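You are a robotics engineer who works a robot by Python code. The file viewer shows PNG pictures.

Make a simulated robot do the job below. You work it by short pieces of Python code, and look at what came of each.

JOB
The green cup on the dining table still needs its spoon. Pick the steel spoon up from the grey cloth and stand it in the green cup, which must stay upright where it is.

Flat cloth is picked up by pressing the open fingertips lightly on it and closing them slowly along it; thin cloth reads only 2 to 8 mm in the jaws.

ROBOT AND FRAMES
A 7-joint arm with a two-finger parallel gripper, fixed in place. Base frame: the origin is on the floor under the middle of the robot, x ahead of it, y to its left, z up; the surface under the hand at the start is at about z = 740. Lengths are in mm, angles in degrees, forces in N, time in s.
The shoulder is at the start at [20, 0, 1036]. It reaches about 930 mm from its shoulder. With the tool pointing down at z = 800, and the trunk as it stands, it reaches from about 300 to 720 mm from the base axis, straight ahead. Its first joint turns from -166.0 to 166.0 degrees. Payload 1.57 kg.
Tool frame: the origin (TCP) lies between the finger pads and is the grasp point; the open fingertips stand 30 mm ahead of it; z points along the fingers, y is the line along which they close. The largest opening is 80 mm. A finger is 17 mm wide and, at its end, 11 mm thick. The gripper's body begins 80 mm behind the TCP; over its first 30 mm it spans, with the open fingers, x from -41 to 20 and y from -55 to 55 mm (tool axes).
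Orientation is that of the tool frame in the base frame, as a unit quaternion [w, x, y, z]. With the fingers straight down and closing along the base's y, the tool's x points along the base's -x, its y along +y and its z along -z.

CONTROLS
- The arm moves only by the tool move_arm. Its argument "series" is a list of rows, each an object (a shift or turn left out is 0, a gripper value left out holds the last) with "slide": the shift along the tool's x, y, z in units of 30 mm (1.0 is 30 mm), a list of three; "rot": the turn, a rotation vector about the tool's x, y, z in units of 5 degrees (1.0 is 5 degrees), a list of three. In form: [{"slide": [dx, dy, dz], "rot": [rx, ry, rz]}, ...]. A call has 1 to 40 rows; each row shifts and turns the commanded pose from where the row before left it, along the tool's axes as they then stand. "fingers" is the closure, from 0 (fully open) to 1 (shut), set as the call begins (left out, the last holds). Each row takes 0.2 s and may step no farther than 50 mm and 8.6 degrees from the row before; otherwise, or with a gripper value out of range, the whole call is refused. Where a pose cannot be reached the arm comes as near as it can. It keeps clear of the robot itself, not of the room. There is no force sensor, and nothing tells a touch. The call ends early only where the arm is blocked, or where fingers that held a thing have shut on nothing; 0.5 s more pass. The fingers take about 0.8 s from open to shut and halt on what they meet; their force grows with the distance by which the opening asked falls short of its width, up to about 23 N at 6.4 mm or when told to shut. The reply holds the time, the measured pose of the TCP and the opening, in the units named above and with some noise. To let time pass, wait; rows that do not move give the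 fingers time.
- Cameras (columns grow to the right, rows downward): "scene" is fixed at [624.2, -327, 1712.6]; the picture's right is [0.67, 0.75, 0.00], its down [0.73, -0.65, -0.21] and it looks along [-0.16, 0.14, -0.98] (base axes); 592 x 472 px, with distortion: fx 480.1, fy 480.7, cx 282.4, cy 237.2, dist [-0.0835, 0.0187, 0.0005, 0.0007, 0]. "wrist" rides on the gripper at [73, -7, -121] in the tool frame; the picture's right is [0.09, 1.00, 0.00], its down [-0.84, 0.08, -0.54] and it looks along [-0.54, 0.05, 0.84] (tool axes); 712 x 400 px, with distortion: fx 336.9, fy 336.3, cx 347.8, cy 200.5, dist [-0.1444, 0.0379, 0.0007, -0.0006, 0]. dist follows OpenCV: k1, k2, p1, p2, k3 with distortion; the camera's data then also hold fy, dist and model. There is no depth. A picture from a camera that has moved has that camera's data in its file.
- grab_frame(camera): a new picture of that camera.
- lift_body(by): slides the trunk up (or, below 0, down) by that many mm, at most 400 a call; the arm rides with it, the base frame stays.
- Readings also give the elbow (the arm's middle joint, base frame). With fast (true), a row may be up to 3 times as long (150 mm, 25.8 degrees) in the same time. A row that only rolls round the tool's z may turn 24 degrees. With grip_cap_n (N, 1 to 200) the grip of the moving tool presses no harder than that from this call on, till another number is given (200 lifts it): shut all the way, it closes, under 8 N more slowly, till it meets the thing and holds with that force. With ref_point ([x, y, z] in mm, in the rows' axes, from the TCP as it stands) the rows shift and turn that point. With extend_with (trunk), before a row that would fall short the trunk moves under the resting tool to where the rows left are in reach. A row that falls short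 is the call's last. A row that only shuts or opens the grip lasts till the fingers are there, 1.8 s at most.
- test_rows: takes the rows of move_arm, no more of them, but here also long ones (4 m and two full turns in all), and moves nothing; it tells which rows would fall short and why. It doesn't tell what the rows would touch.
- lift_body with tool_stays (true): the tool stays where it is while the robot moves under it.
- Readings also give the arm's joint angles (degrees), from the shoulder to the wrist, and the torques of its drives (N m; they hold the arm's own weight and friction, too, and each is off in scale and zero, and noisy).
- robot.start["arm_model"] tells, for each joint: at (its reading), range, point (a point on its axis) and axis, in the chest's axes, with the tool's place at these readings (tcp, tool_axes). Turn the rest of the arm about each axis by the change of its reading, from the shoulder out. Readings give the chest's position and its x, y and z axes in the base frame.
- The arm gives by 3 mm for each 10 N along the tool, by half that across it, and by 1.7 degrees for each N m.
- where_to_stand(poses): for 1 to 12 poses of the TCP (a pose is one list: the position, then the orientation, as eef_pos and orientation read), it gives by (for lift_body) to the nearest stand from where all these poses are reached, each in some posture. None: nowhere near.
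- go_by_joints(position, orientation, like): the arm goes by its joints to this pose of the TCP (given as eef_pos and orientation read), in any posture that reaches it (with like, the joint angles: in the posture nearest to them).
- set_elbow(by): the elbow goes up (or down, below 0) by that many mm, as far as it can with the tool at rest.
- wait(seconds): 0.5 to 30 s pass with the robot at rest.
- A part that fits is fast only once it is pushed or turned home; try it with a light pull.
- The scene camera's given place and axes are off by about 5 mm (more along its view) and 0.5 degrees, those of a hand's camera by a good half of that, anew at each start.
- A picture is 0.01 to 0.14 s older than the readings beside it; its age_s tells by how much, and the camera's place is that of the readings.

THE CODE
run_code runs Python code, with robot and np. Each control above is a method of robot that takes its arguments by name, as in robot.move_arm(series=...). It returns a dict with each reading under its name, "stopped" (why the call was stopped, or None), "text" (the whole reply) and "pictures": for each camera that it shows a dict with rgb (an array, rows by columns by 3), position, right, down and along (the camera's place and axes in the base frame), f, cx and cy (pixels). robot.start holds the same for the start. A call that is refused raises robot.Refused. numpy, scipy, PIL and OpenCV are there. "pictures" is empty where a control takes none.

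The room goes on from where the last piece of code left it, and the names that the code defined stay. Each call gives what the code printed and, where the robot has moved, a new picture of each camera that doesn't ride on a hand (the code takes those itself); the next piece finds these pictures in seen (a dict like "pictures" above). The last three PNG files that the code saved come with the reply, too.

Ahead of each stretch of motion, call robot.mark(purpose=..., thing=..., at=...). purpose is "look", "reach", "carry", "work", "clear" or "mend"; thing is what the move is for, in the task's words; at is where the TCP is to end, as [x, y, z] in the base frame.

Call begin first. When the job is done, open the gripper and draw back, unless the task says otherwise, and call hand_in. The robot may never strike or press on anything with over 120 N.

Request:
begin()

```text
The code runs in /workdir/runs/start0.
time: 0.0
eef_pos: [455.3, -137.4, 1129.8]
orientation: [0.0, 0.0, 1.0, 0.0]
width: 79.9
joint angles: [18.8, 13.3, 1.6, 86.5, -0.4, 80.2, -17.2]
joint torques: [-0.09, -11.66, 0.31, -5.67, -0.03, 0.01, 0.08]
elbow: [127.4, -39.7, 1379.1]
trunk travel left (down, up): [-216.0, 264.0]
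chest position: [0.3, 0.6, 1035.5]
chest axes: [[1.0, 0.0, 0.0], [0.0, 1.0, 0.0], [0.0, 0.0, 1.0]]
at 0 s; pictures: scene
```

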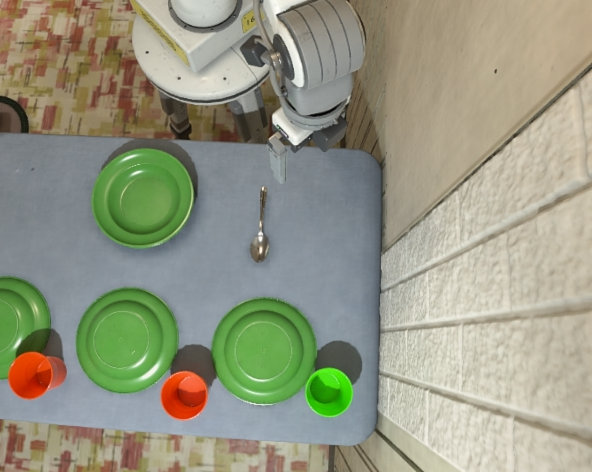

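```python
import cv2, json
from PIL import Image
print({k:v for k,v in robot.start.items() if k not in('pictures',)})
s=robot.start['pictures']['scene']
print({k:v for k,v in s.items() if k!='rgb'})
w=robot.grab_frame(camera='wrist')['pictures']['wrist']
print({k:v for k,v in w.items() if k!='rgb'})
Image.fromarray(w['rgb']).resize((1424,800),Image.LANCZOS).save('w.png')
Image.fromarray(s['rgb']).crop((200,150,400,450)).resize((800,1200),Image.LANCZOS).save('s.png')
```

```text
{'stopped': None, 'text': 'time: 0.0\neef_pos: [455.3, -137.4, 1129.8]\norientation: [0.0, 0.0, 1.0, 0.0]\nwidth: 79.9\njoint angles: [18.8, 13.3, 1.6, 86.5, -0.4, 80.2, -17.2]\njoint torques: [-0.09, -11.66, 0.31, -5.67, -0.03, 0.01, 0.08]\nelbow: [127.4, -39.7, 1379.1]\ntrunk travel left (down, up): [-216.0, 264.0]\nchest position: [0.3, 0.6, 1035.5]\nchest axes: [[1.0, 0.0, 0.0], [0.0, 1.0, 0.0], [0.0, 0.0, 1.0]]', 'time': 0.0, 'eef_pos': [455.3, -137.4, 1129.8], 'orientation': [0.0, 0.0, 1.0, 0.0], 'width': 79.9, 'joint angles': [18.8, 13.3, 1.6, 86.5, -0.4, 80.2, -17.2], 'joint torques': [-0.09, -11.66, 0.31, -5.67, -0.03, 0.01, 0.08], 'elbow': [127.4, -39.7, 1379.1], 'trunk travel left (down, up)': [-216.0, 264.0], 'chest position': [0.3, 0.6, 1035.5], 'chest axes': [[1.0, 0.0, 0.0], [0.0, 1.0, 0.0], [0.0, 0.0, 1.0]], 'arm_model': {'at': [18.85, 13.33, 1.59, 86.45, -0.38, 80.22, -17.24], 'range': [[-164.0, 164.0], [-84.0, 118.0], [-147.0, 147.0], [2.0, 147.0], [-164.0, 164.0], [-115.0, 115.0], [-172.0, 172.0]], 'point': [[20.0, 0.0, -140.0], [20.0, 0.0, 0.0], [43.6, -8.0, 105.1], [130.3, -36.7, 342.4], [238.2, -70.4, 357.6], [455.8, -137.9, 318.4], [455.8, -137.9, 248.4]], 'axis': [[0.0, 0.0, -1.0], [0.323, 0.9464, 0.0], [0.2182, -0.0745, 0.9731], [0.2974, 0.9547, 0.0064], [0.9412, -0.2921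, -0.1699], [0.2963, 0.9551, -0.0001], [0.0, -0.0001, -1.0]], 'slides': [False, False, False, False, False, False, False], 'tcp': [455.8, -137.9, 93.4], 'tool_axes': [[-1.0, 0.0, 0.0], [0.0, 1.0, -0.0001], [0.0, -0.0001, -1.0]]}}
{'position': array([ 624.2, -327. , 1712.6]), 'right': array([0.6657, 0.7462, 0.    ]), 'down': array([ 0.729 , -0.6503, -0.2136]), 'along': array([-0.1594,  0.1422, -0.9769]), 'f': 480.1, 'cx': 282.4, 'cy': 237.2, 'fy': 480.7, 'dist': array([-0.0835,  0.0187,  0.0005,  0.0007,  0.    ]), 'model': 'radial', 'age_s': 0.051}
{'position': array([ 383.7, -143.4, 1251. ]), 'right': array([-0.092 ,  0.9957, -0.0016]), 'down': array([0.8364, 0.0782, 0.5425]), 'along': array([ 0.5403,  0.0485, -0.8401]), 'f': 336.9, 'cx': 347.8, 'cy': 200.5, 'fy': 336.3, 'dist': array([-0.1444,  0.0379,  0.0007, -0.0006,  0.    ]), 'model': 'radial', 'age_s': 0.045}
at 0 s; pictures: w.png, s.png
```

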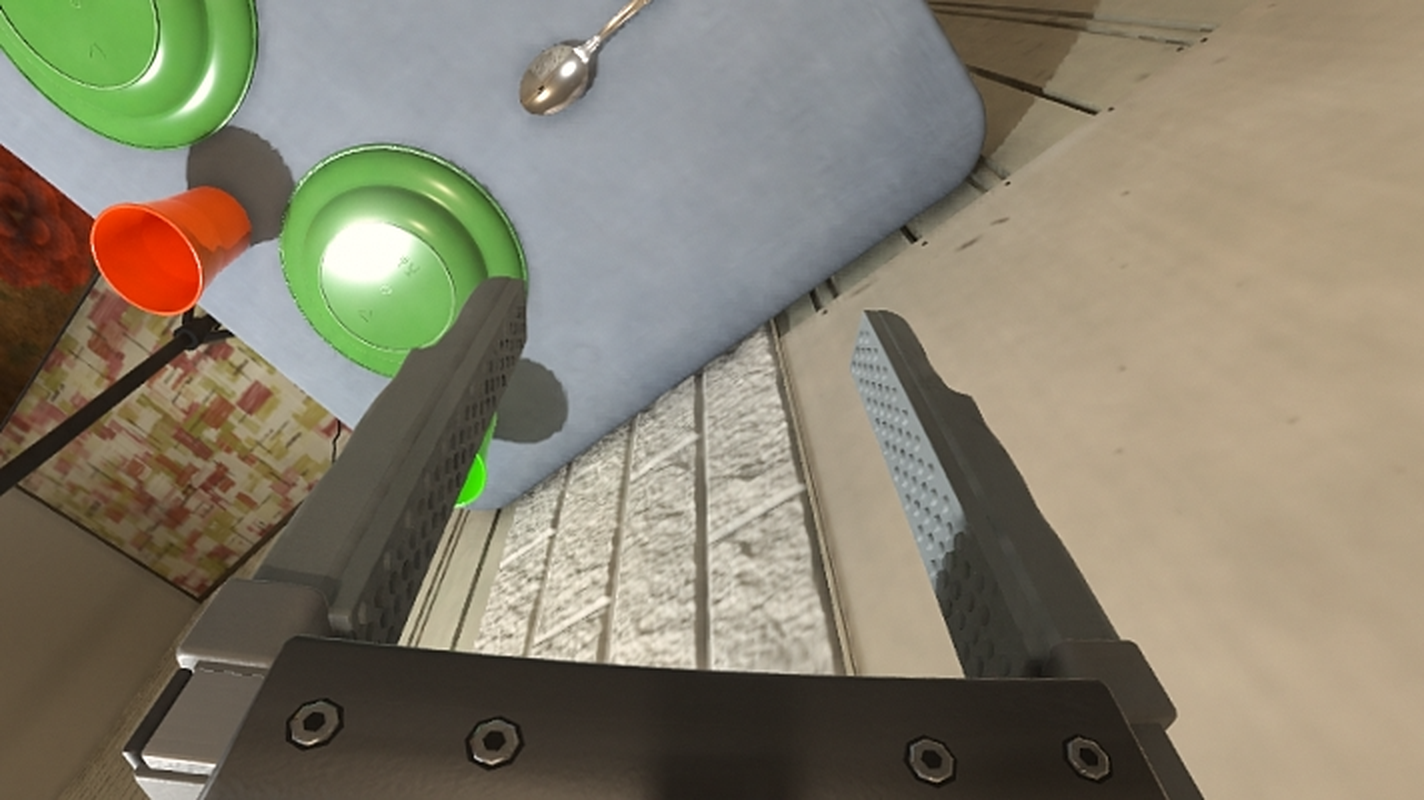

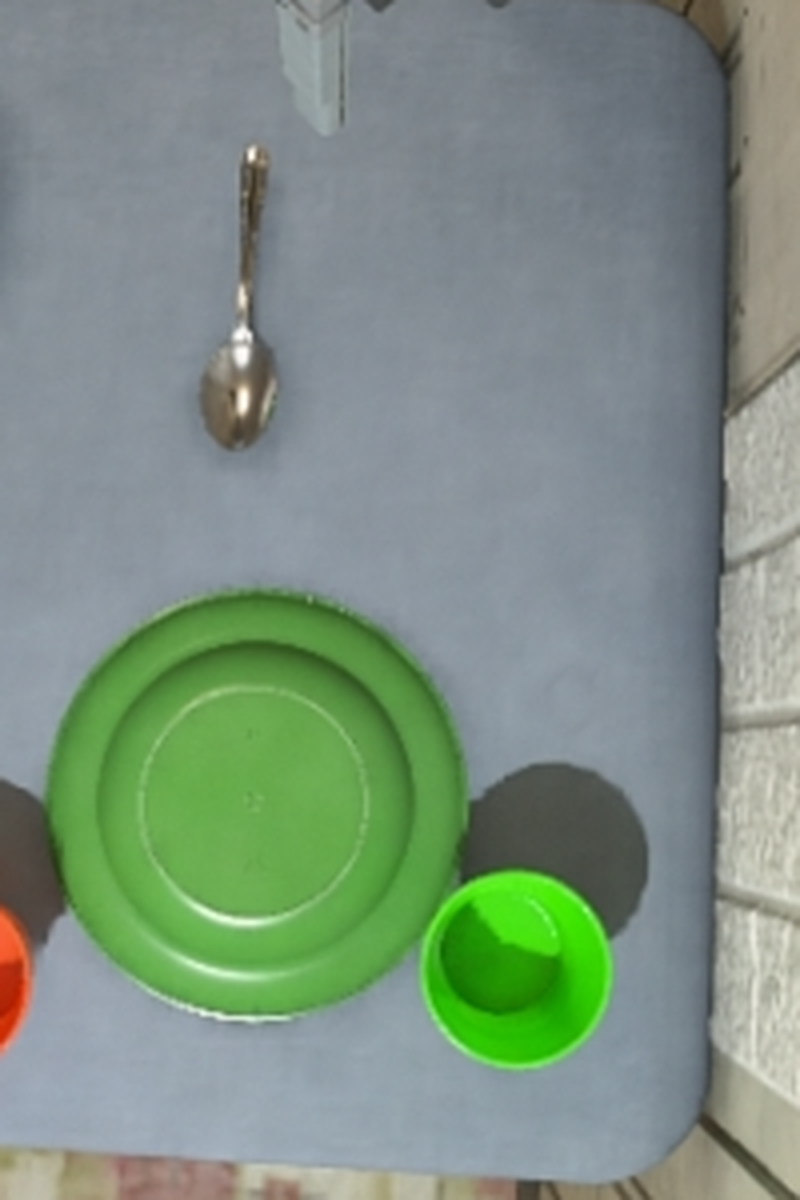

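```python
from scipy.spatial.transform import Rotation as Rot
def K(c): return np.array([[c['f'],0,c['cx']],[0,c['fy'],c['cy']],[0,0,1.]])
def Rm(c): return np.array([c['right'],c['down'],c['along']]).T
def ray(c,uv):
    p=cv2.undistortPoints(np.array([[uv]],float),K(c),np.array(c['dist']))[0,0]
    d=Rm(c)@np.array([p[0],p[1],1]); return d/np.linalg.norm(d)
def onz(c,uv,z):
    d=ray(c,uv); return c['position']+d*(z-c['position'][2])/d[2]
def proj(c,P):
    P=np.atleast_2d(np.array(P,float)); q=(P-c['position'])@Rm(c)
    return cv2.projectPoints(q,np.zeros(3),np.zeros(3),K(c),np.array(c['dist']))[0][:,0]
def tri(obs):
    A=np.zeros((3,3));b=np.zeros(3)
    for c,uv in obs:
        d=ray(c,uv);M=np.eye(3)-np.outer(d,d);A+=M;b+=M@c['position']
    P=np.linalg.solve(A,b)
    return P,[np.round(proj(c,P)[0]-uv,1) for c,uv in obs]
np.set_printoptions(precision=1,suppress=True)
def crop(c,box,k,name):
    Image.fromarray(c['rgb']).crop(box).resize(((box[2]-box[0])*k,(box[3]-box[1])*k),Image.BICUBIC).save(name)
S=lambda x,y:(200+x/4-.5,150+y/4-.5)
W=lambda x,y:(x/2-.5,y/2-.5)
print('bowl tip',tri([(s,S(237,450)),(w,W(526,110))]))
print('neck',tri([(s,S(242,330)),(w,W(592,45))]))
print('plate centre',tri([(s,S(253,800)),(w,W(386,290))]))
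print('orange rim centre',tri([(s,(184.5,395)),(w,W(147,258))]))
for n,uv in dict(tip=S(237,450),neck=S(242,330),end=S(256,144)).items(): print(n,onz(s,uv,745))
for z in (740,800,850,870): print(z,onz(s,S(516,968),z),np.linalg.norm(onz(s,S(421,968),z)-onz(s,S(612,968),z)),onz(s,S(500,953),z))
for uv in [(381,180),(379,300),(377,420),(340,445),(340,150)]: print(uv,onz(s,uv,740))
crop(s,(140,320,380,440),6,'s.png'); crop(w,(20,40,300,280),5,'w.png')
```

```text
bowl tip (array([ 471.9, -257.8,  746.2]), [array([-0.8, -0. ]), array([0.8, 0.8])])
neck (array([ 425. , -213.2,  737. ]), [array([-0.5, -0. ]), array([0.5, 0.5])])
plate centre (array([ 608.6, -365.9,  776.4]), [array([-1., -0.]), array([1. , 0.7])])
orange rim centre (array([ 574.2, -523.1,  824.2]), [array([-2.5, -0.5]), array([2.7, 2.2])])
tip [ 472.8 -256.6  745. ]
neck [ 427.3 -213.4  745. ]
end [ 356.3 -141.6  745. ]
740 [ 755.4 -323.4  740. ] 93.42410681039868 [ 744.9 -324.4  740. ]
800 [ 747.3 -323.6  800. ] 87.66074426811628 [ 737.5 -324.6  800. ]
850 [ 740.5 -323.8  850. ] 82.85794214954748 [ 731.3 -324.7  850. ]
870 [ 737.8 -323.9  870. ] 80.93682130212001 [ 728.8 -324.8  870. ]
(381, 180) [512.5  55.2 740. ]
(379, 300) [ 692.7 -126.   740. ]
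(377, 420) [ 858.2 -289.9  740. ]
(340, 445) [ 843.9 -374.7  740. ]
(340, 150) [404.4  36.4 740. ]
at 0 s; pictures: s.png, w.png
```

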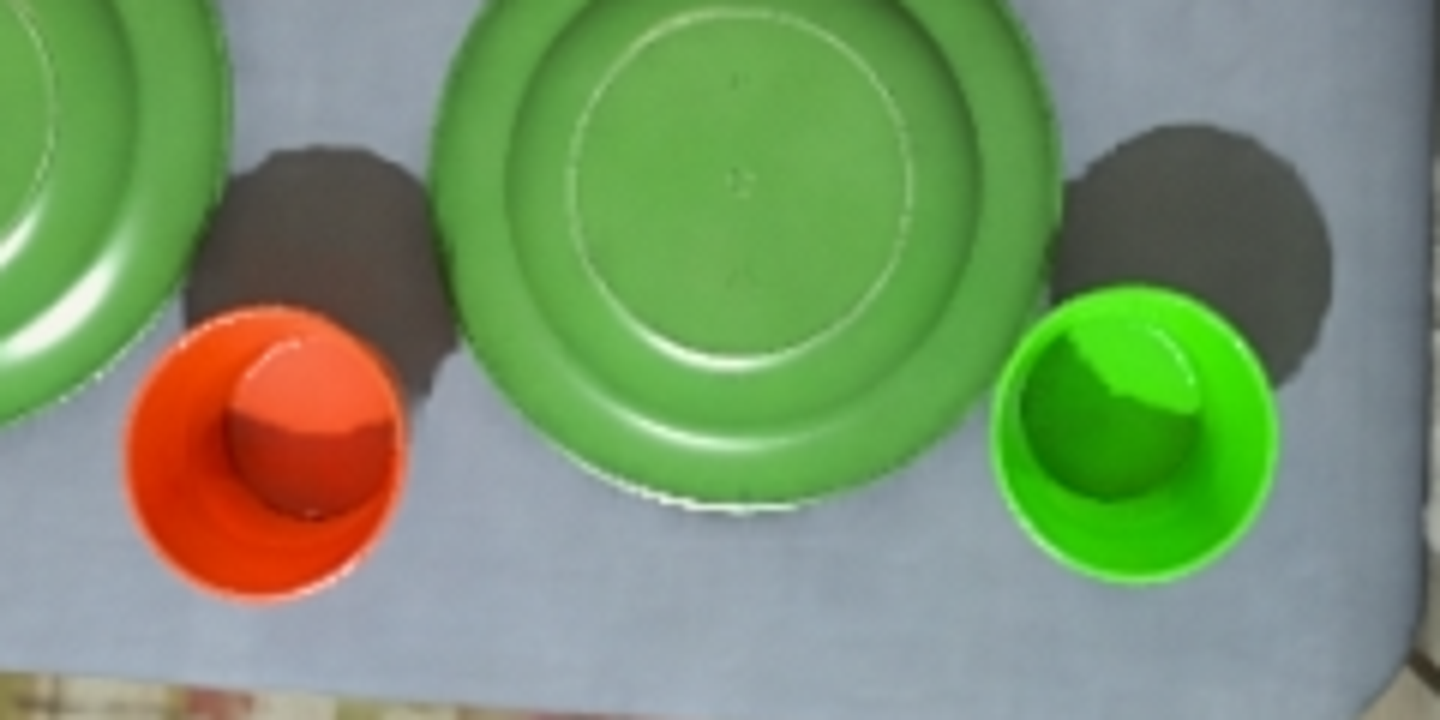

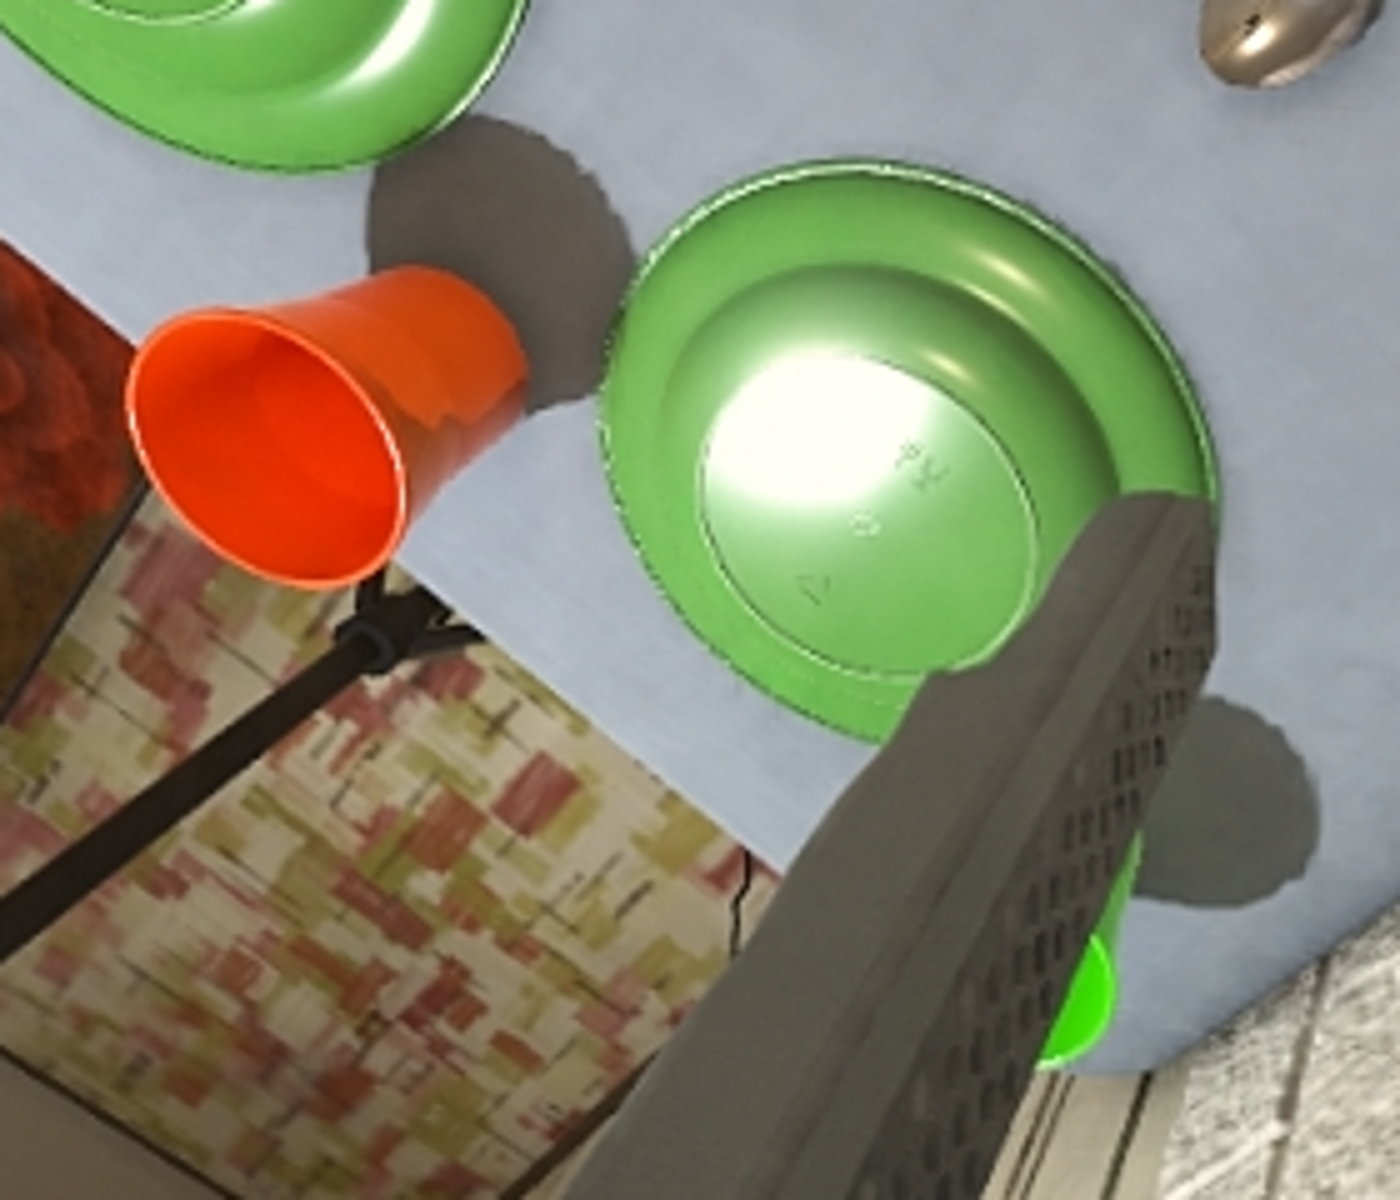

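```python
from scipy.spatial.transform import Slerp
def q2R(q): return Rot.from_quat([q[1],q[2],q[3],q[0]]).as_matrix()
def R2q(R): 
    q=Rot.from_matrix(R).as_quat(); return [float(q[3]),float(q[0]),float(q[1]),float(q[2])]
Rz=lambda a:Rot.from_euler('z',a,degrees=True).as_matrix()
Ry=lambda a:Rot.from_euler('y',a,degrees=True).as_matrix()
R0=q2R([0,0,1,0])
def ori(yaw,dip): # -x of tool (towards the spoon's bowl) at azimuth yaw, dipped below horizontal by dip
    return Rz(yaw)@Ry(dip)@R0
def rows_of(poses,start):
    p,R=start;out=[]
    for p2,R2 in poses:
        out.append(dict(slide=(R.T@(np.array(p2)-p)/30).tolist(),rot=(Rot.from_matrix(R.T@R2).as_rotvec(degrees=True)/5).tolist()))
        p,R=np.array(p2,float),R2
    return out
cmd=(np.array([455.6,-137.4,1129.5]),R0)
u=np.array([.712,-.703,0]);G=np.array([356.3,-141.6,0])+30*u
cup=np.array([742,-324,740.])
for al in (0,15):
  for phi in (-10,10,25):
    Rg=ori(-44.6,-al); pg=G+[0,0,743]-27*Rg[:,2]
    a=np.array([np.cos(np.radians(phi)),np.sin(np.radians(phi)),0])
    Rf=ori(phi-180,65-al); pf=cup+40*a+[0,0,125]-27*Rf[:,2]
    poses=[(pg+[0,0,100],Rg),(pg,Rg),(pg+[0,0,60],Rg)]
    for t in np.linspace(0,1,21)[1:]:
        p=(pg+[0,0,60])*(1-t)+(pf+[0,0,125]+15*a)*t
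        poses.append((p,ori(-44.6+(phi-180+44.6)*t,-al+65*t)))
    poses.append((pf,Rf))
    r=robot.test_rows(series=rows_of(poses,cmd)); print(al,phi,pf,r['text'])
def wcam(p,R):
    c=dict(w); c['position']=p+R@np.array([73,-7,-121.]); M=R@R0.T@Rm(w)
    c['right'],c['down'],c['along']=M.T; return c
for z in (1000,950,900,850,810):
    c=wcam(G+[0,0,z],ori(-44.6,0)); print(z,proj(c,[cup,cup+[0,0,100],[356,-142,742],[473,-257,750]]).tolist())
```

```text
0 -10 [ 757.3 -326.7  876.4] every row is in reach
0 10 [ 757.3 -321.3  876.4] every row is in reach
0 25 [ 756.1 -317.4  876.4] every row is in reach
15 -10 [ 761.  -327.4  882.4] every row is in reach
15 10 [ 761.  -320.6  882.4] every row is in reach
15 25 [ 759.5 -315.8  882.4] would fall short: row 20, 21, 22, 23, 24 (row 20: the arm is stretched; short by 21.0 mm and 6.0 degrees; another posture of the arm reaches the last pose; with extend_with the robot looks for a place from which the rows are in reach)
1000 [[410.0299095202273, 303.7719604372372], [419.3233879746529, 355.7468392775295], [350.74045487506424, 39.885248359652905], [338.50986357853253, 178.6901473659468]]
950 [[414.4067523018773, 328.03445439286514], [424.8608384440413, 387.53699335048634], [351.08547179444537, 46.34777002650475], [337.4114566430516, 200.15765766713352]]
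900 [[419.3233879746529, 355.7468392775295], [431.1328360675186, 424.21284922385803], [351.544837163862, 54.99238338004076], [336.0566076840054, 226.93068794195716]]
850 [[424.8608384440413, 387.53699335048634], [438.3696505567117, 467.05738770207256], [352.1862352509391, 67.1412160789636], [334.35491082196404, 261.0337145955012]]
810 [[429.8116886611302, 416.4370218592931], [445.2773132441274, 507.6504754647514], [352.9159822999117, 81.07775783950002], [332.65865928620826, 295.57562769034865]]
at 0 s; pictures: scene
```

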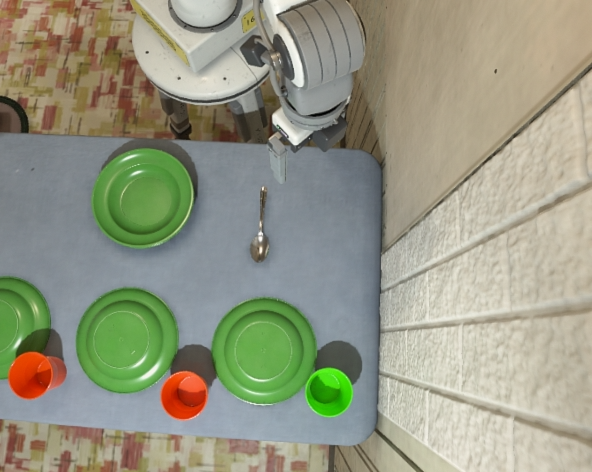

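```python
def line(a,b,n,ease=False):
    sl=Slerp([0,1],Rot.from_matrix([a[1],b[1]]));out=[]
    for t in np.linspace(0,1,n+1)[1:]:
        if ease: t=0.5*t+0.5*(t*t*(3-2*t))
        out.append((np.array(a[0])*(1-t)+np.array(b[0])*t,sl(min(t,1)).as_matrix()))
    return out
def go(poses,**k):
    global cmd,last
    r=robot.move_arm(series=rows_of(poses,cmd),**k); cmd=(np.array(poses[-1][0],float),poses[-1][1]); last=r
    print(r['text'],'\nstopped',r['stopped'],'err',np.array(r['eef_pos'])-cmd[0],Rot.from_matrix(cmd[1].T@q2R(r['orientation'])).as_rotvec(degrees=True))
    return r
def pic(name='w.png'):
    c=robot.grab_frame(camera='wrist')['pictures']['wrist']; Image.fromarray(c['rgb']).resize((1424,800),Image.BICUBIC).save(name); return c
P1=(np.array([425,-148,1050.]),ori(-25,0))
print(proj(wcam(*P1),[cup,cup+[0,0,100],cup+[35,-20,100],[356,-142,742]]))
robot.mark(purpose='reach',thing='steel spoon',at=[float(G[0]),float(G[1]),771])
go(line(cmd,P1,4,True))
w1=pic()
```

```text
[[315.4 272.4]
 [310.4 318.2]
 [307.7 333.4]
 [333.1   1.3]]
time: 1.3
eef_pos: [424.0, -147.0, 1050.2]
orientation: [0.0, 0.218, 0.976, 0.001]
width: 79.9
joint angles: [18.2, 11.6, -2.2, 102.4, 0.5, 66.0, 4.5]
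joint torques: [-0.35, -10.77, 0.53, -5.35, -0.08, 0.05, 0.03]
elbow: [117.8, -34.5, 1379.9]
joints allow a turn about the tool's z of: [170.0, -180.0]
trunk travel left (down, up): [-216.0, 264.0]
chest position: [0.3, 0.6, 1035.5]
chest axes: [[1.0, 0.0, 0.0], [0.0, 1.0, 0.0], [0.0, 0.0, 1.0]] 
stopped None err [-1.   1.   0.2] [-0.1  0.   0.2]
at 1 s; pictures: scene, w.png
```

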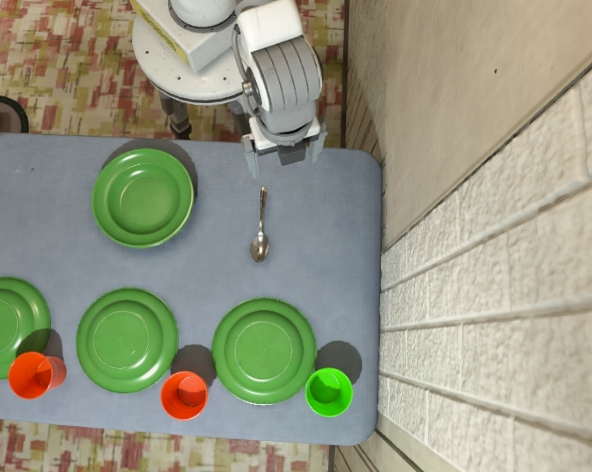

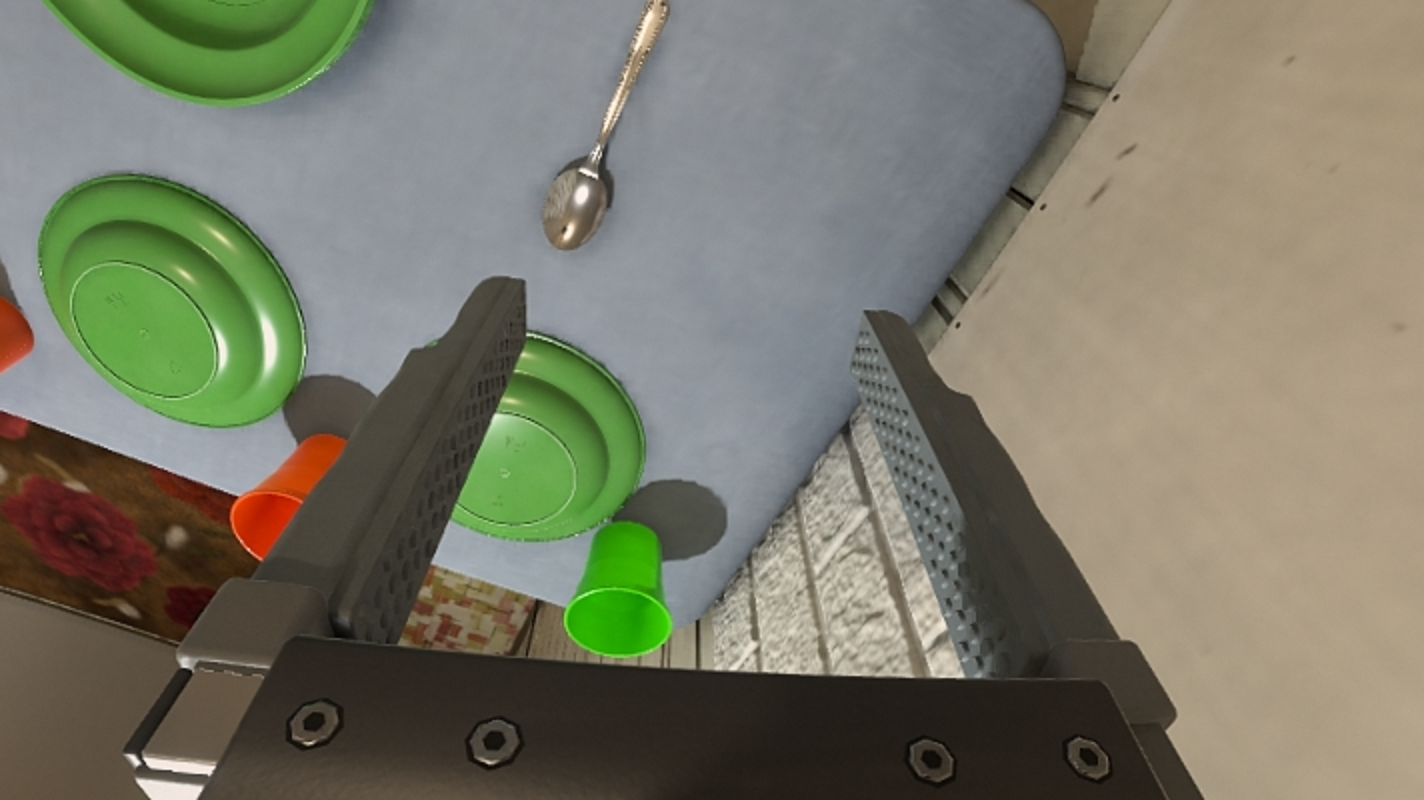

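```python
s1=seen['scene']
crop(w1,(270,250,350,340),12,'a.png'); crop(s1,(295,357,365,427),12,'b.png'); crop(w1,(255,0,355,130),8,'c.png')
print('plate c',tri([(s,S(253,800)),(w,W(386,290)),(w1,W(504,473))]), tri([(w,W(386,290)),(w1,W(504,473))]))
print('wall nails',tri([(w,W(1008,184)),(w1,W(1115,97))]),tri([(w,W(924,243)),(w1,W(1043,207))]),tri([(w,W(824,311)),(w1,W(958,325))]))
```

```text
plate c (array([ 608.2, -366.2,  777.1]), [array([-1.3, -0. ]), array([0.6, 0.6]), array([0.8, 0.1])]) (array([ 605.7, -365.5,  780.1]), [array([0., 0.]), array([-0.,  0.])])
wall nails (array([482.6,  93.9, 769.8]), [array([ 0.2, -0. ]), array([-0.3,  0.2])]) (array([529.5,  36. , 786.6]), [array([0.3, 0. ]), array([-0.4,  0.2])]) (array([590. , -27.7, 789.4]), [array([0.4, 0.1]), array([-0.6,  0.1])])
at 1 s; pictures: a.png, b.png, c.png
```

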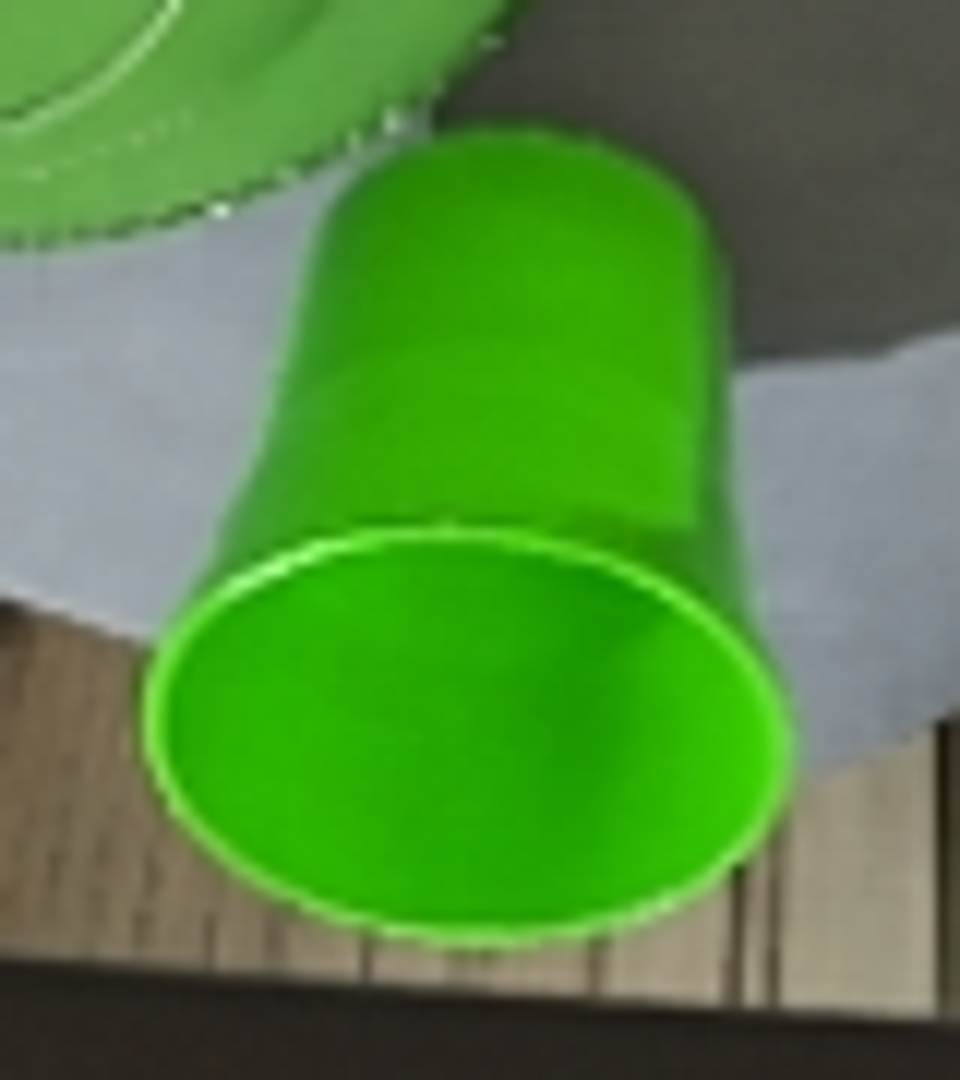

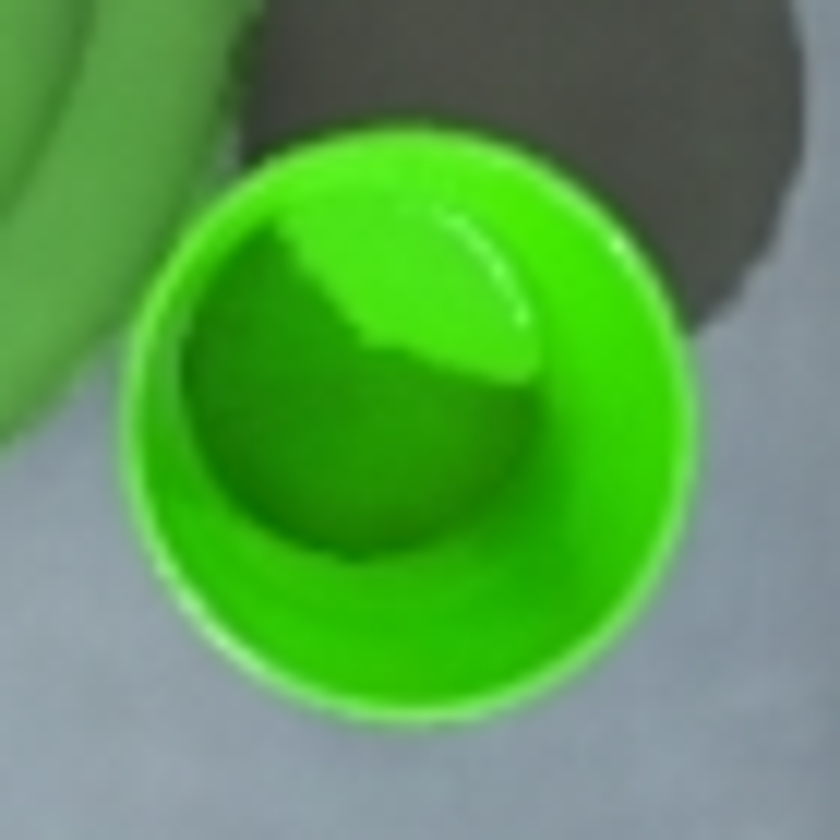

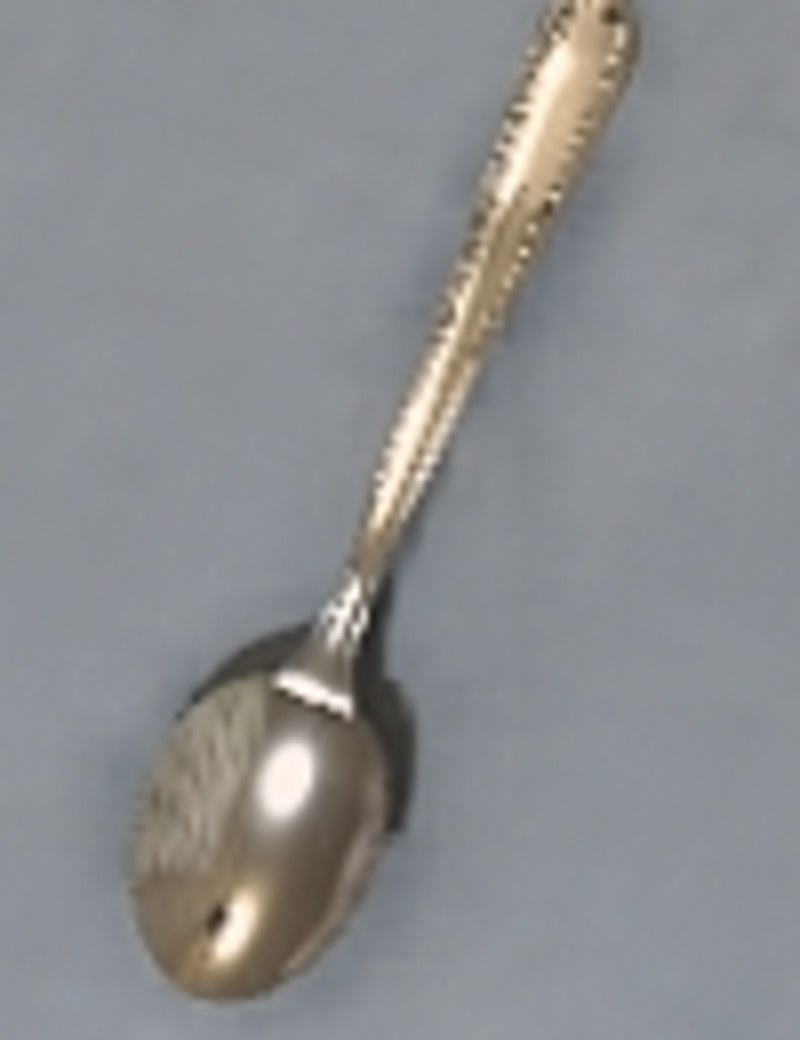

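```python
from scipy.optimize import least_squares
A=lambda x,y:(270+x/12-.5,250+y/12-.5);B=lambda x,y:(295+x/12-.5,357+y/12-.5)
ra=[A(*p) for p in [(152,710),(190,625),(290,562),(440,535),(600,560),(720,630),(787,750),(745,850),(650,912),(490,940),(320,915),(200,835)]]
rb=[B(*p) for p in [(127,430),(195,235),(410,132),(620,245),(690,430),(610,630),(410,715),(215,635)]]
base=[A(*p) for p in [(345,190),(420,142),(510,125),(600,135),(680,178)]]
bot=[B(*p) for p in [(180,370),(230,500),(360,558),(490,500),(543,380),(275,222)]]
def f(x):
    o=[np.linalg.norm(onz(w1,p,x[2])[:2]-x[:2])-x[3] for p in ra]+[np.linalg.norm(onz(s1,p,x[2])[:2]-x[:2])-x[3] for p in rb]
    return o
r=least_squares(f,[742,-324,840,42]);print(r.x,r.fun)
def circ(c,pts,z):
    P=np.array([onz(c,p,z)[:2] for p in pts]); return least_squares(lambda x:np.linalg.norm(P-x[:2],axis=1)-x[2],[742,-324,35]).x
for z in (820,825,830,835,840): print(z,circ(w1,ra,z),circ(s1,rb,z))
for z in (735,740,745): print(z,circ(w1,base,z),circ(s1,bot,z))
C=lambda x,y:(255+x/8-.5,y/8-.5)
for p in [(205,998),(335,650),(480,280),(580,60)]: print(onz(w1,C(*p),746))
```

```text
[ 743.  -325.5  827.8   41.9] [ 0.9  0.9  0.6  0.4  0.1 -0.7 -0.8 -1.2 -1.1 -0.5  1.5  1.2 -1.9 -1.4
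  0.7  0.7  1.7  0.9 -0.5 -1.5]
820 [ 751.2 -331.2   42.9] [ 744.9 -324.1   42. ]
825 [ 745.6 -328.2   42.3] [ 744.3 -324.1   41.8]
830 [ 740.  -325.2   41.7] [ 743.6 -324.1   41.6]
835 [ 734.4 -322.3   41.1] [ 742.9 -324.1   41.3]
840 [ 728.8 -319.3   40.5] [ 742.2 -324.2   41.1]
735 [ 748.4 -328.2   32.1] [ 745.9 -324.4   29.1]
740 [ 743.9 -325.9   31.7] [ 745.3 -324.4   28.9]
745 [ 739.4 -323.5   31.4] [ 744.6 -324.5   28.8]
[ 471.4 -258.7  746. ]
[ 426.3 -215.1  746. ]
[ 383.4 -173.2  746. ]
[ 360.2 -148.4  746. ]
at 1 s; pictures: none, as the robot has not moved
```

```python
G=np.array([380,-167.5,0])
P2=(G+[0,0,815],ori(-44.6,0))
robot.mark(purpose='reach',thing='steel spoon',at=[380,-167.5,771])
n=9;poses=[]
for t in np.linspace(0,1,n+1)[1:]:
    h=1-(1-t)**2; v=0.4*t+0.6*t*t*(3-2*t)
    p=P1[0]*(1-h)+P2[0]*h; p[2]=P1[0][2]*(1-v)+P2[0][2]*v
    poses.append((p,ori(-25-19.6*h,0)))
go(poses,fingers=0.55)
w2=pic()
```

```text
time: 3.5
eef_pos: [381.2, -169.7, 815.7]
orientation: [0.001, 0.38, 0.925, -0.001]
width: 36.3
joint angles: [20.7, 30.9, -5.2, 122.3, 5.6, 26.8, 14.6]
joint torques: [0.33, -12.46, 0.17, -3.03, 0.0, -0.1, 0.04]
elbow: [223.2, -76.3, 1329.1]
joints allow a turn about the tool's z of: [210.0, -250.0]
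trunk travel left (down, up): [-216.0, 264.0]
chest position: [0.3, 0.6, 1035.5]
chest axes: [[1.0, 0.0, 0.0], [0.0, 1.0, 0.0], [0.0, 0.0, 1.0]] 
stopped None err [ 1.2 -2.2  0.7] [ 0.1 -0.1  0.1]
at 4 s; pictures: scene, w.png
```

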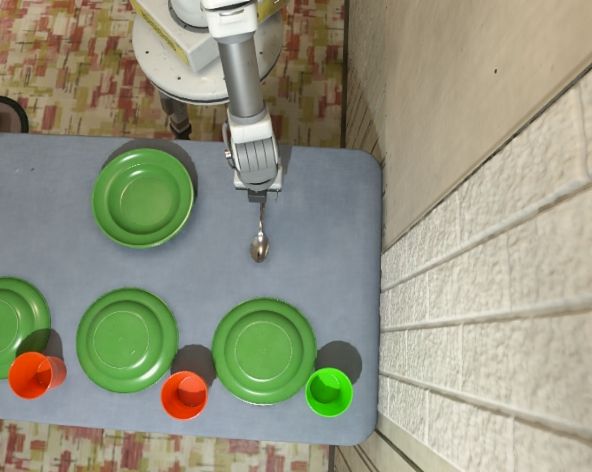

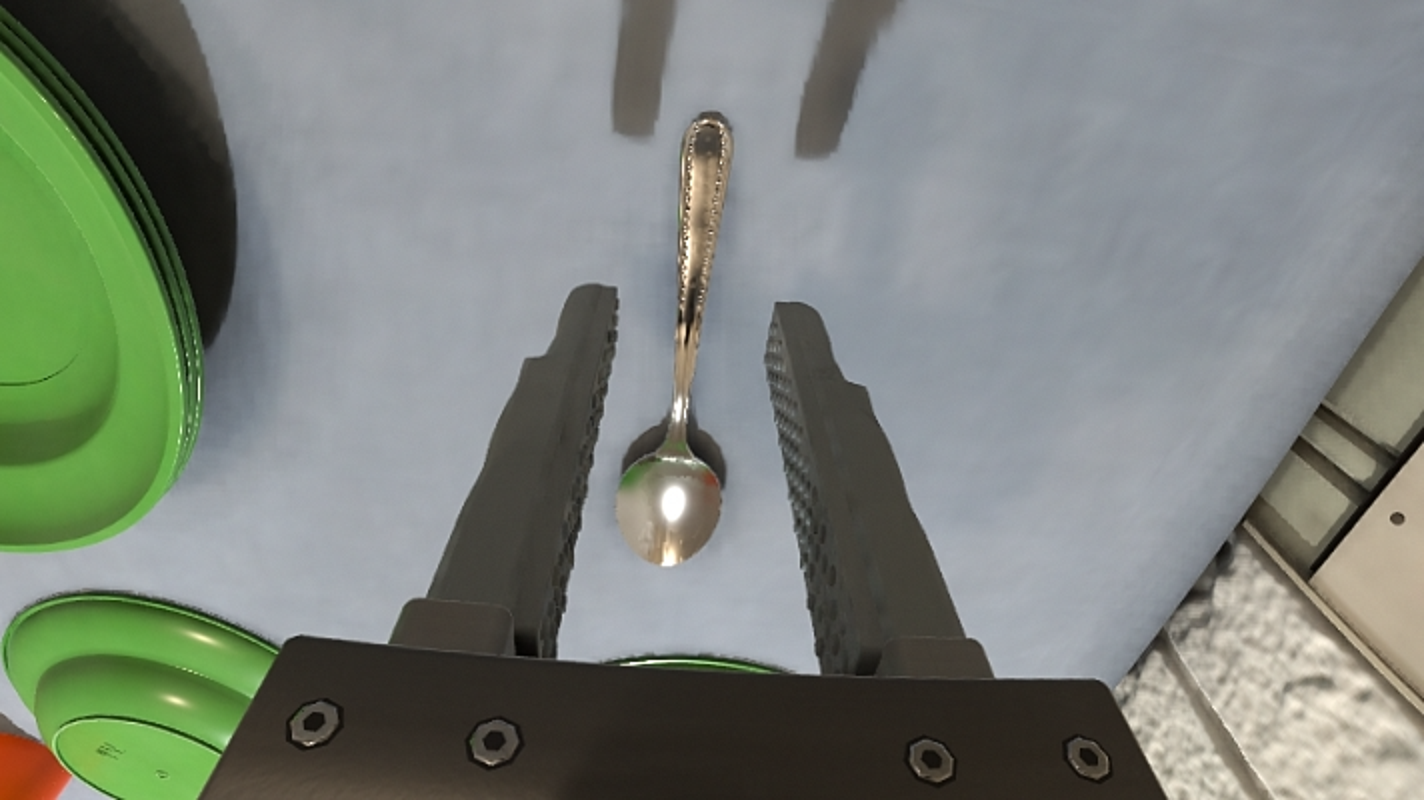

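```python
fr=[robot.grab_frame(camera='wrist') for i in range(6)]
print([f.get('eef_pos') for f in fr])
print([f['pictures']['wrist']['position'] for f in fr])
w2=dict(fr[-1]['pictures']['wrist']); w2['rgb']=np.mean([f['pictures']['wrist']['rgb'] for f in fr],0).round().astype(np.uint8)
for k in('position','right','down','along'): w2[k]=np.mean([f['pictures']['wrist'][k] for f in fr],0)
print('tip',tri([(s,S(237,450)),(w,W(526,110)),(w1,C(205,998)),(w2,W(667,567))]))
print('end',tri([(s,S(256,144)),(w2,W(711,111))]))
print('bowl root',tri([(w1,C(315,695)),(w2,W(673,459))]))
# ortho views
def ortho(c,z,x0=-40,x1=190,y0=-90,y1=130,k=3):
    a,b=np.meshgrid(np.arange(x0,x1,1/k),np.arange(y0,y1,1/k))
    n=np.array([.703,.712,0]);P=np.array([356,-143,z])+a[...,None]*u+b[...,None]*n
    q=(P-c['position'])@Rm(c);x=q[...,0]/q[...,2];y=q[...,1]/q[...,2];r2=x*x+y*y;d=c['dist']
    g=1+d[0]*r2+d[1]*r2*r2
    X=x*g+2*d[2]*x*y+d[3]*(r2+2*x*x);Y=y*g+d[2]*(r2+2*y*y)+2*d[3]*x*y
    return cv2.remap(c['rgb'],(X*c['f']+c['cx']).astype('f'),(Y*c['fy']+c['cy']).astype('f'),cv2.INTER_CUBIC)
def hp(im):
    g=im.astype('f').mean(2);return cv2.GaussianBlur(g,(0,0),1.5)-cv2.GaussianBlur(g,(0,0),6)
for box in [(20,110,65,170),(10,80,-100,-35)]:
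  for z in (732,736,740,744,748):
    a=hp(ortho(w1,z,*box,k=1));b=hp(ortho(w2,z,*box,k=1))
    m=cv2.matchTemplate(a,b[8:-8,8:-8],cv2.TM_CCOEFF_NORMED);i=np.unravel_index(m.argmax(),m.shape);print(box,z,round(float(m.max()),2),np.array(i)-8)
Image.fromarray(np.vstack([ortho(c,745,-20,190,-30,30,6) for c in (s,w,w1,w2)])).save('a.png')
Rn=q2R(last['orientation']);pn=np.array(last['eef_pos'])
for sy in(-1,1):
  for sx in (-8.5,0,8.5): print(sy,sx,(proj(w2,pn+Rn@[sx,sy*18.1,30])+.5)*2)
crop(w2,(270,40,430,300),5,'b.png')
```

```text
[None, None, None, None, None, None]
[array([ 325. , -122.6,  936.3]), array([ 325. , -122.6,  936.3]), array([ 325. , -122.6,  936.3]), array([ 325. , -122.6,  936.3]), array([ 325. , -122.6,  936.3]), array([ 325. , -122.6,  936.3])]
tip (array([ 471.5, -257.9,  749. ]), [array([-1. , -0.4]), array([0.3, 0.8]), array([0.2, 0.7]), array([ 0.5, -1. ])])
end (array([ 352.6, -139.7,  733. ]), [array([-0.3,  0. ]), array([ 0.9, -0.1])])
bowl root (array([ 430.4, -219.7,  752.3]), [array([-0.2, -0.1]), array([ 0.4, -0. ])])
(20, 110, 65, 170) 732 0.36 [-4 -2]
(20, 110, 65, 170) 736 0.36 [-2 -1]
(20, 110, 65, 170) 740 0.37 [0 0]
(20, 110, 65, 170) 744 0.38 [2 1]
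(20, 110, 65, 170) 748 0.37 [3 2]
(10, 80, -100, -35) 732 0.01 [-8 -2]
(10, 80, -100, -35) 736 0.01 [-8 -1]
(10, 80, -100, -35) 740 0.01 [-8  0]
(10, 80, -100, -35) 744 0.0 [-8  2]
(10, 80, -100, -35) 748 0.0 [-8 -8]
-1 -8.5 [[620.1 343.5]]
-1 0 [[621.3 313.2]]
-1 8.5 [[622.6 281.3]]
1 -8.5 [[762.  355.1]]
1 0 [[766.8 325.4]]
1 8.5 [[771.9 294.2]]
at 4 s; pictures: a.png, b.png
```

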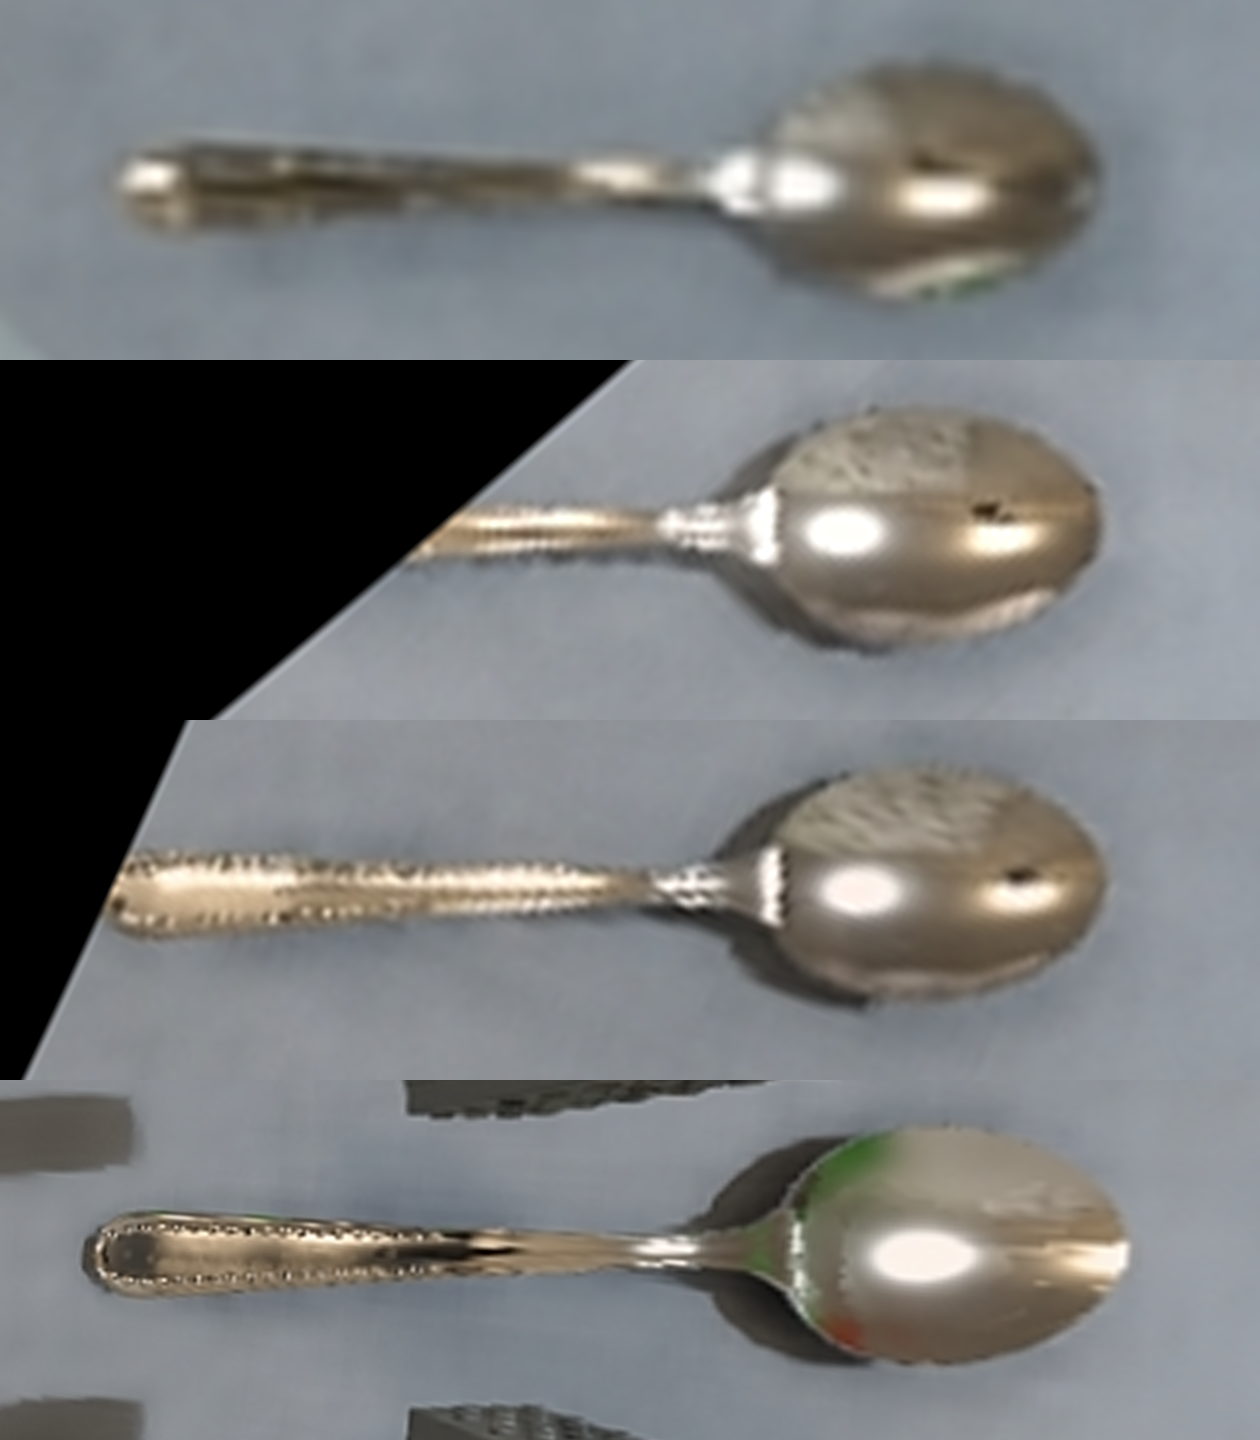

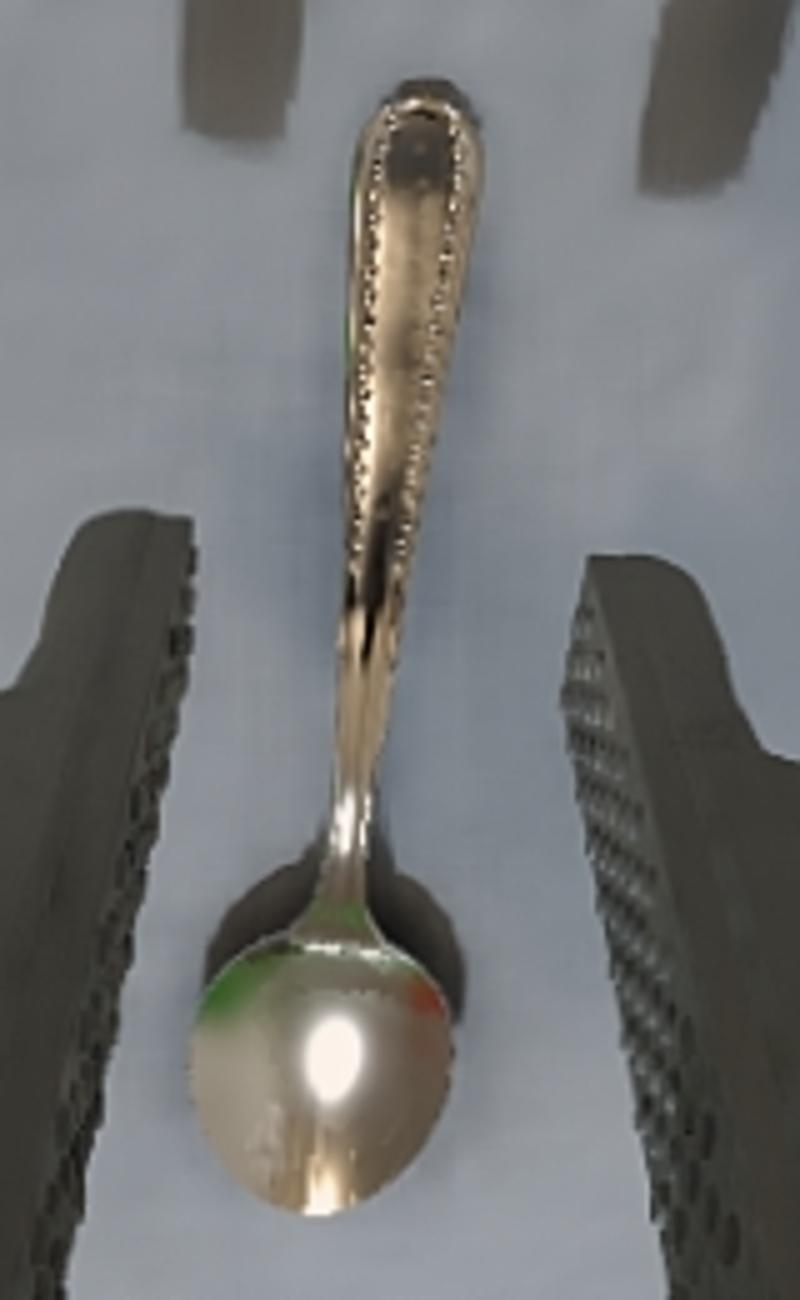

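```python
P3=(P2[0]-4*u+[0,0,-45],P2[1])
robot.mark(purpose='reach',thing='steel spoon',at=[378.3,-166.8,770.6])
go([(P2[0]+(P3[0]-P2[0])*t,P2[1]) for t in (.35,.7,.92,1)])
w3=pic(); crop(w3,(270,80,430,340),5,'b.png')
```

```text
time: 4.7
eef_pos: [377.8, -165.7, 768.8]
orientation: [0.001, 0.38, 0.925, -0.001]
width: 36.3
joint angles: [21.4, 37.2, -3.9, 122.7, 6.6, 20.1, 13.9]
joint torques: [-0.13, -13.49, 0.1, -2.14, 0.02, -0.05, 0.11]
elbow: [247.6, -92.7, 1301.0]
joints allow a turn about the tool's z of: [210.0, -250.0]
trunk travel left (down, up): [-216.0, 264.0]
chest position: [0.3, 0.6, 1035.5]
chest axes: [[1.0, 0.0, 0.0], [0.0, 1.0, 0.0], [0.0, 0.0, 1.0]] 
stopped None err [ 0.6 -1.  -1.2] [ 0.1 -0.1  0.1]
at 5 s; pictures: scene, w.png, b.png
```

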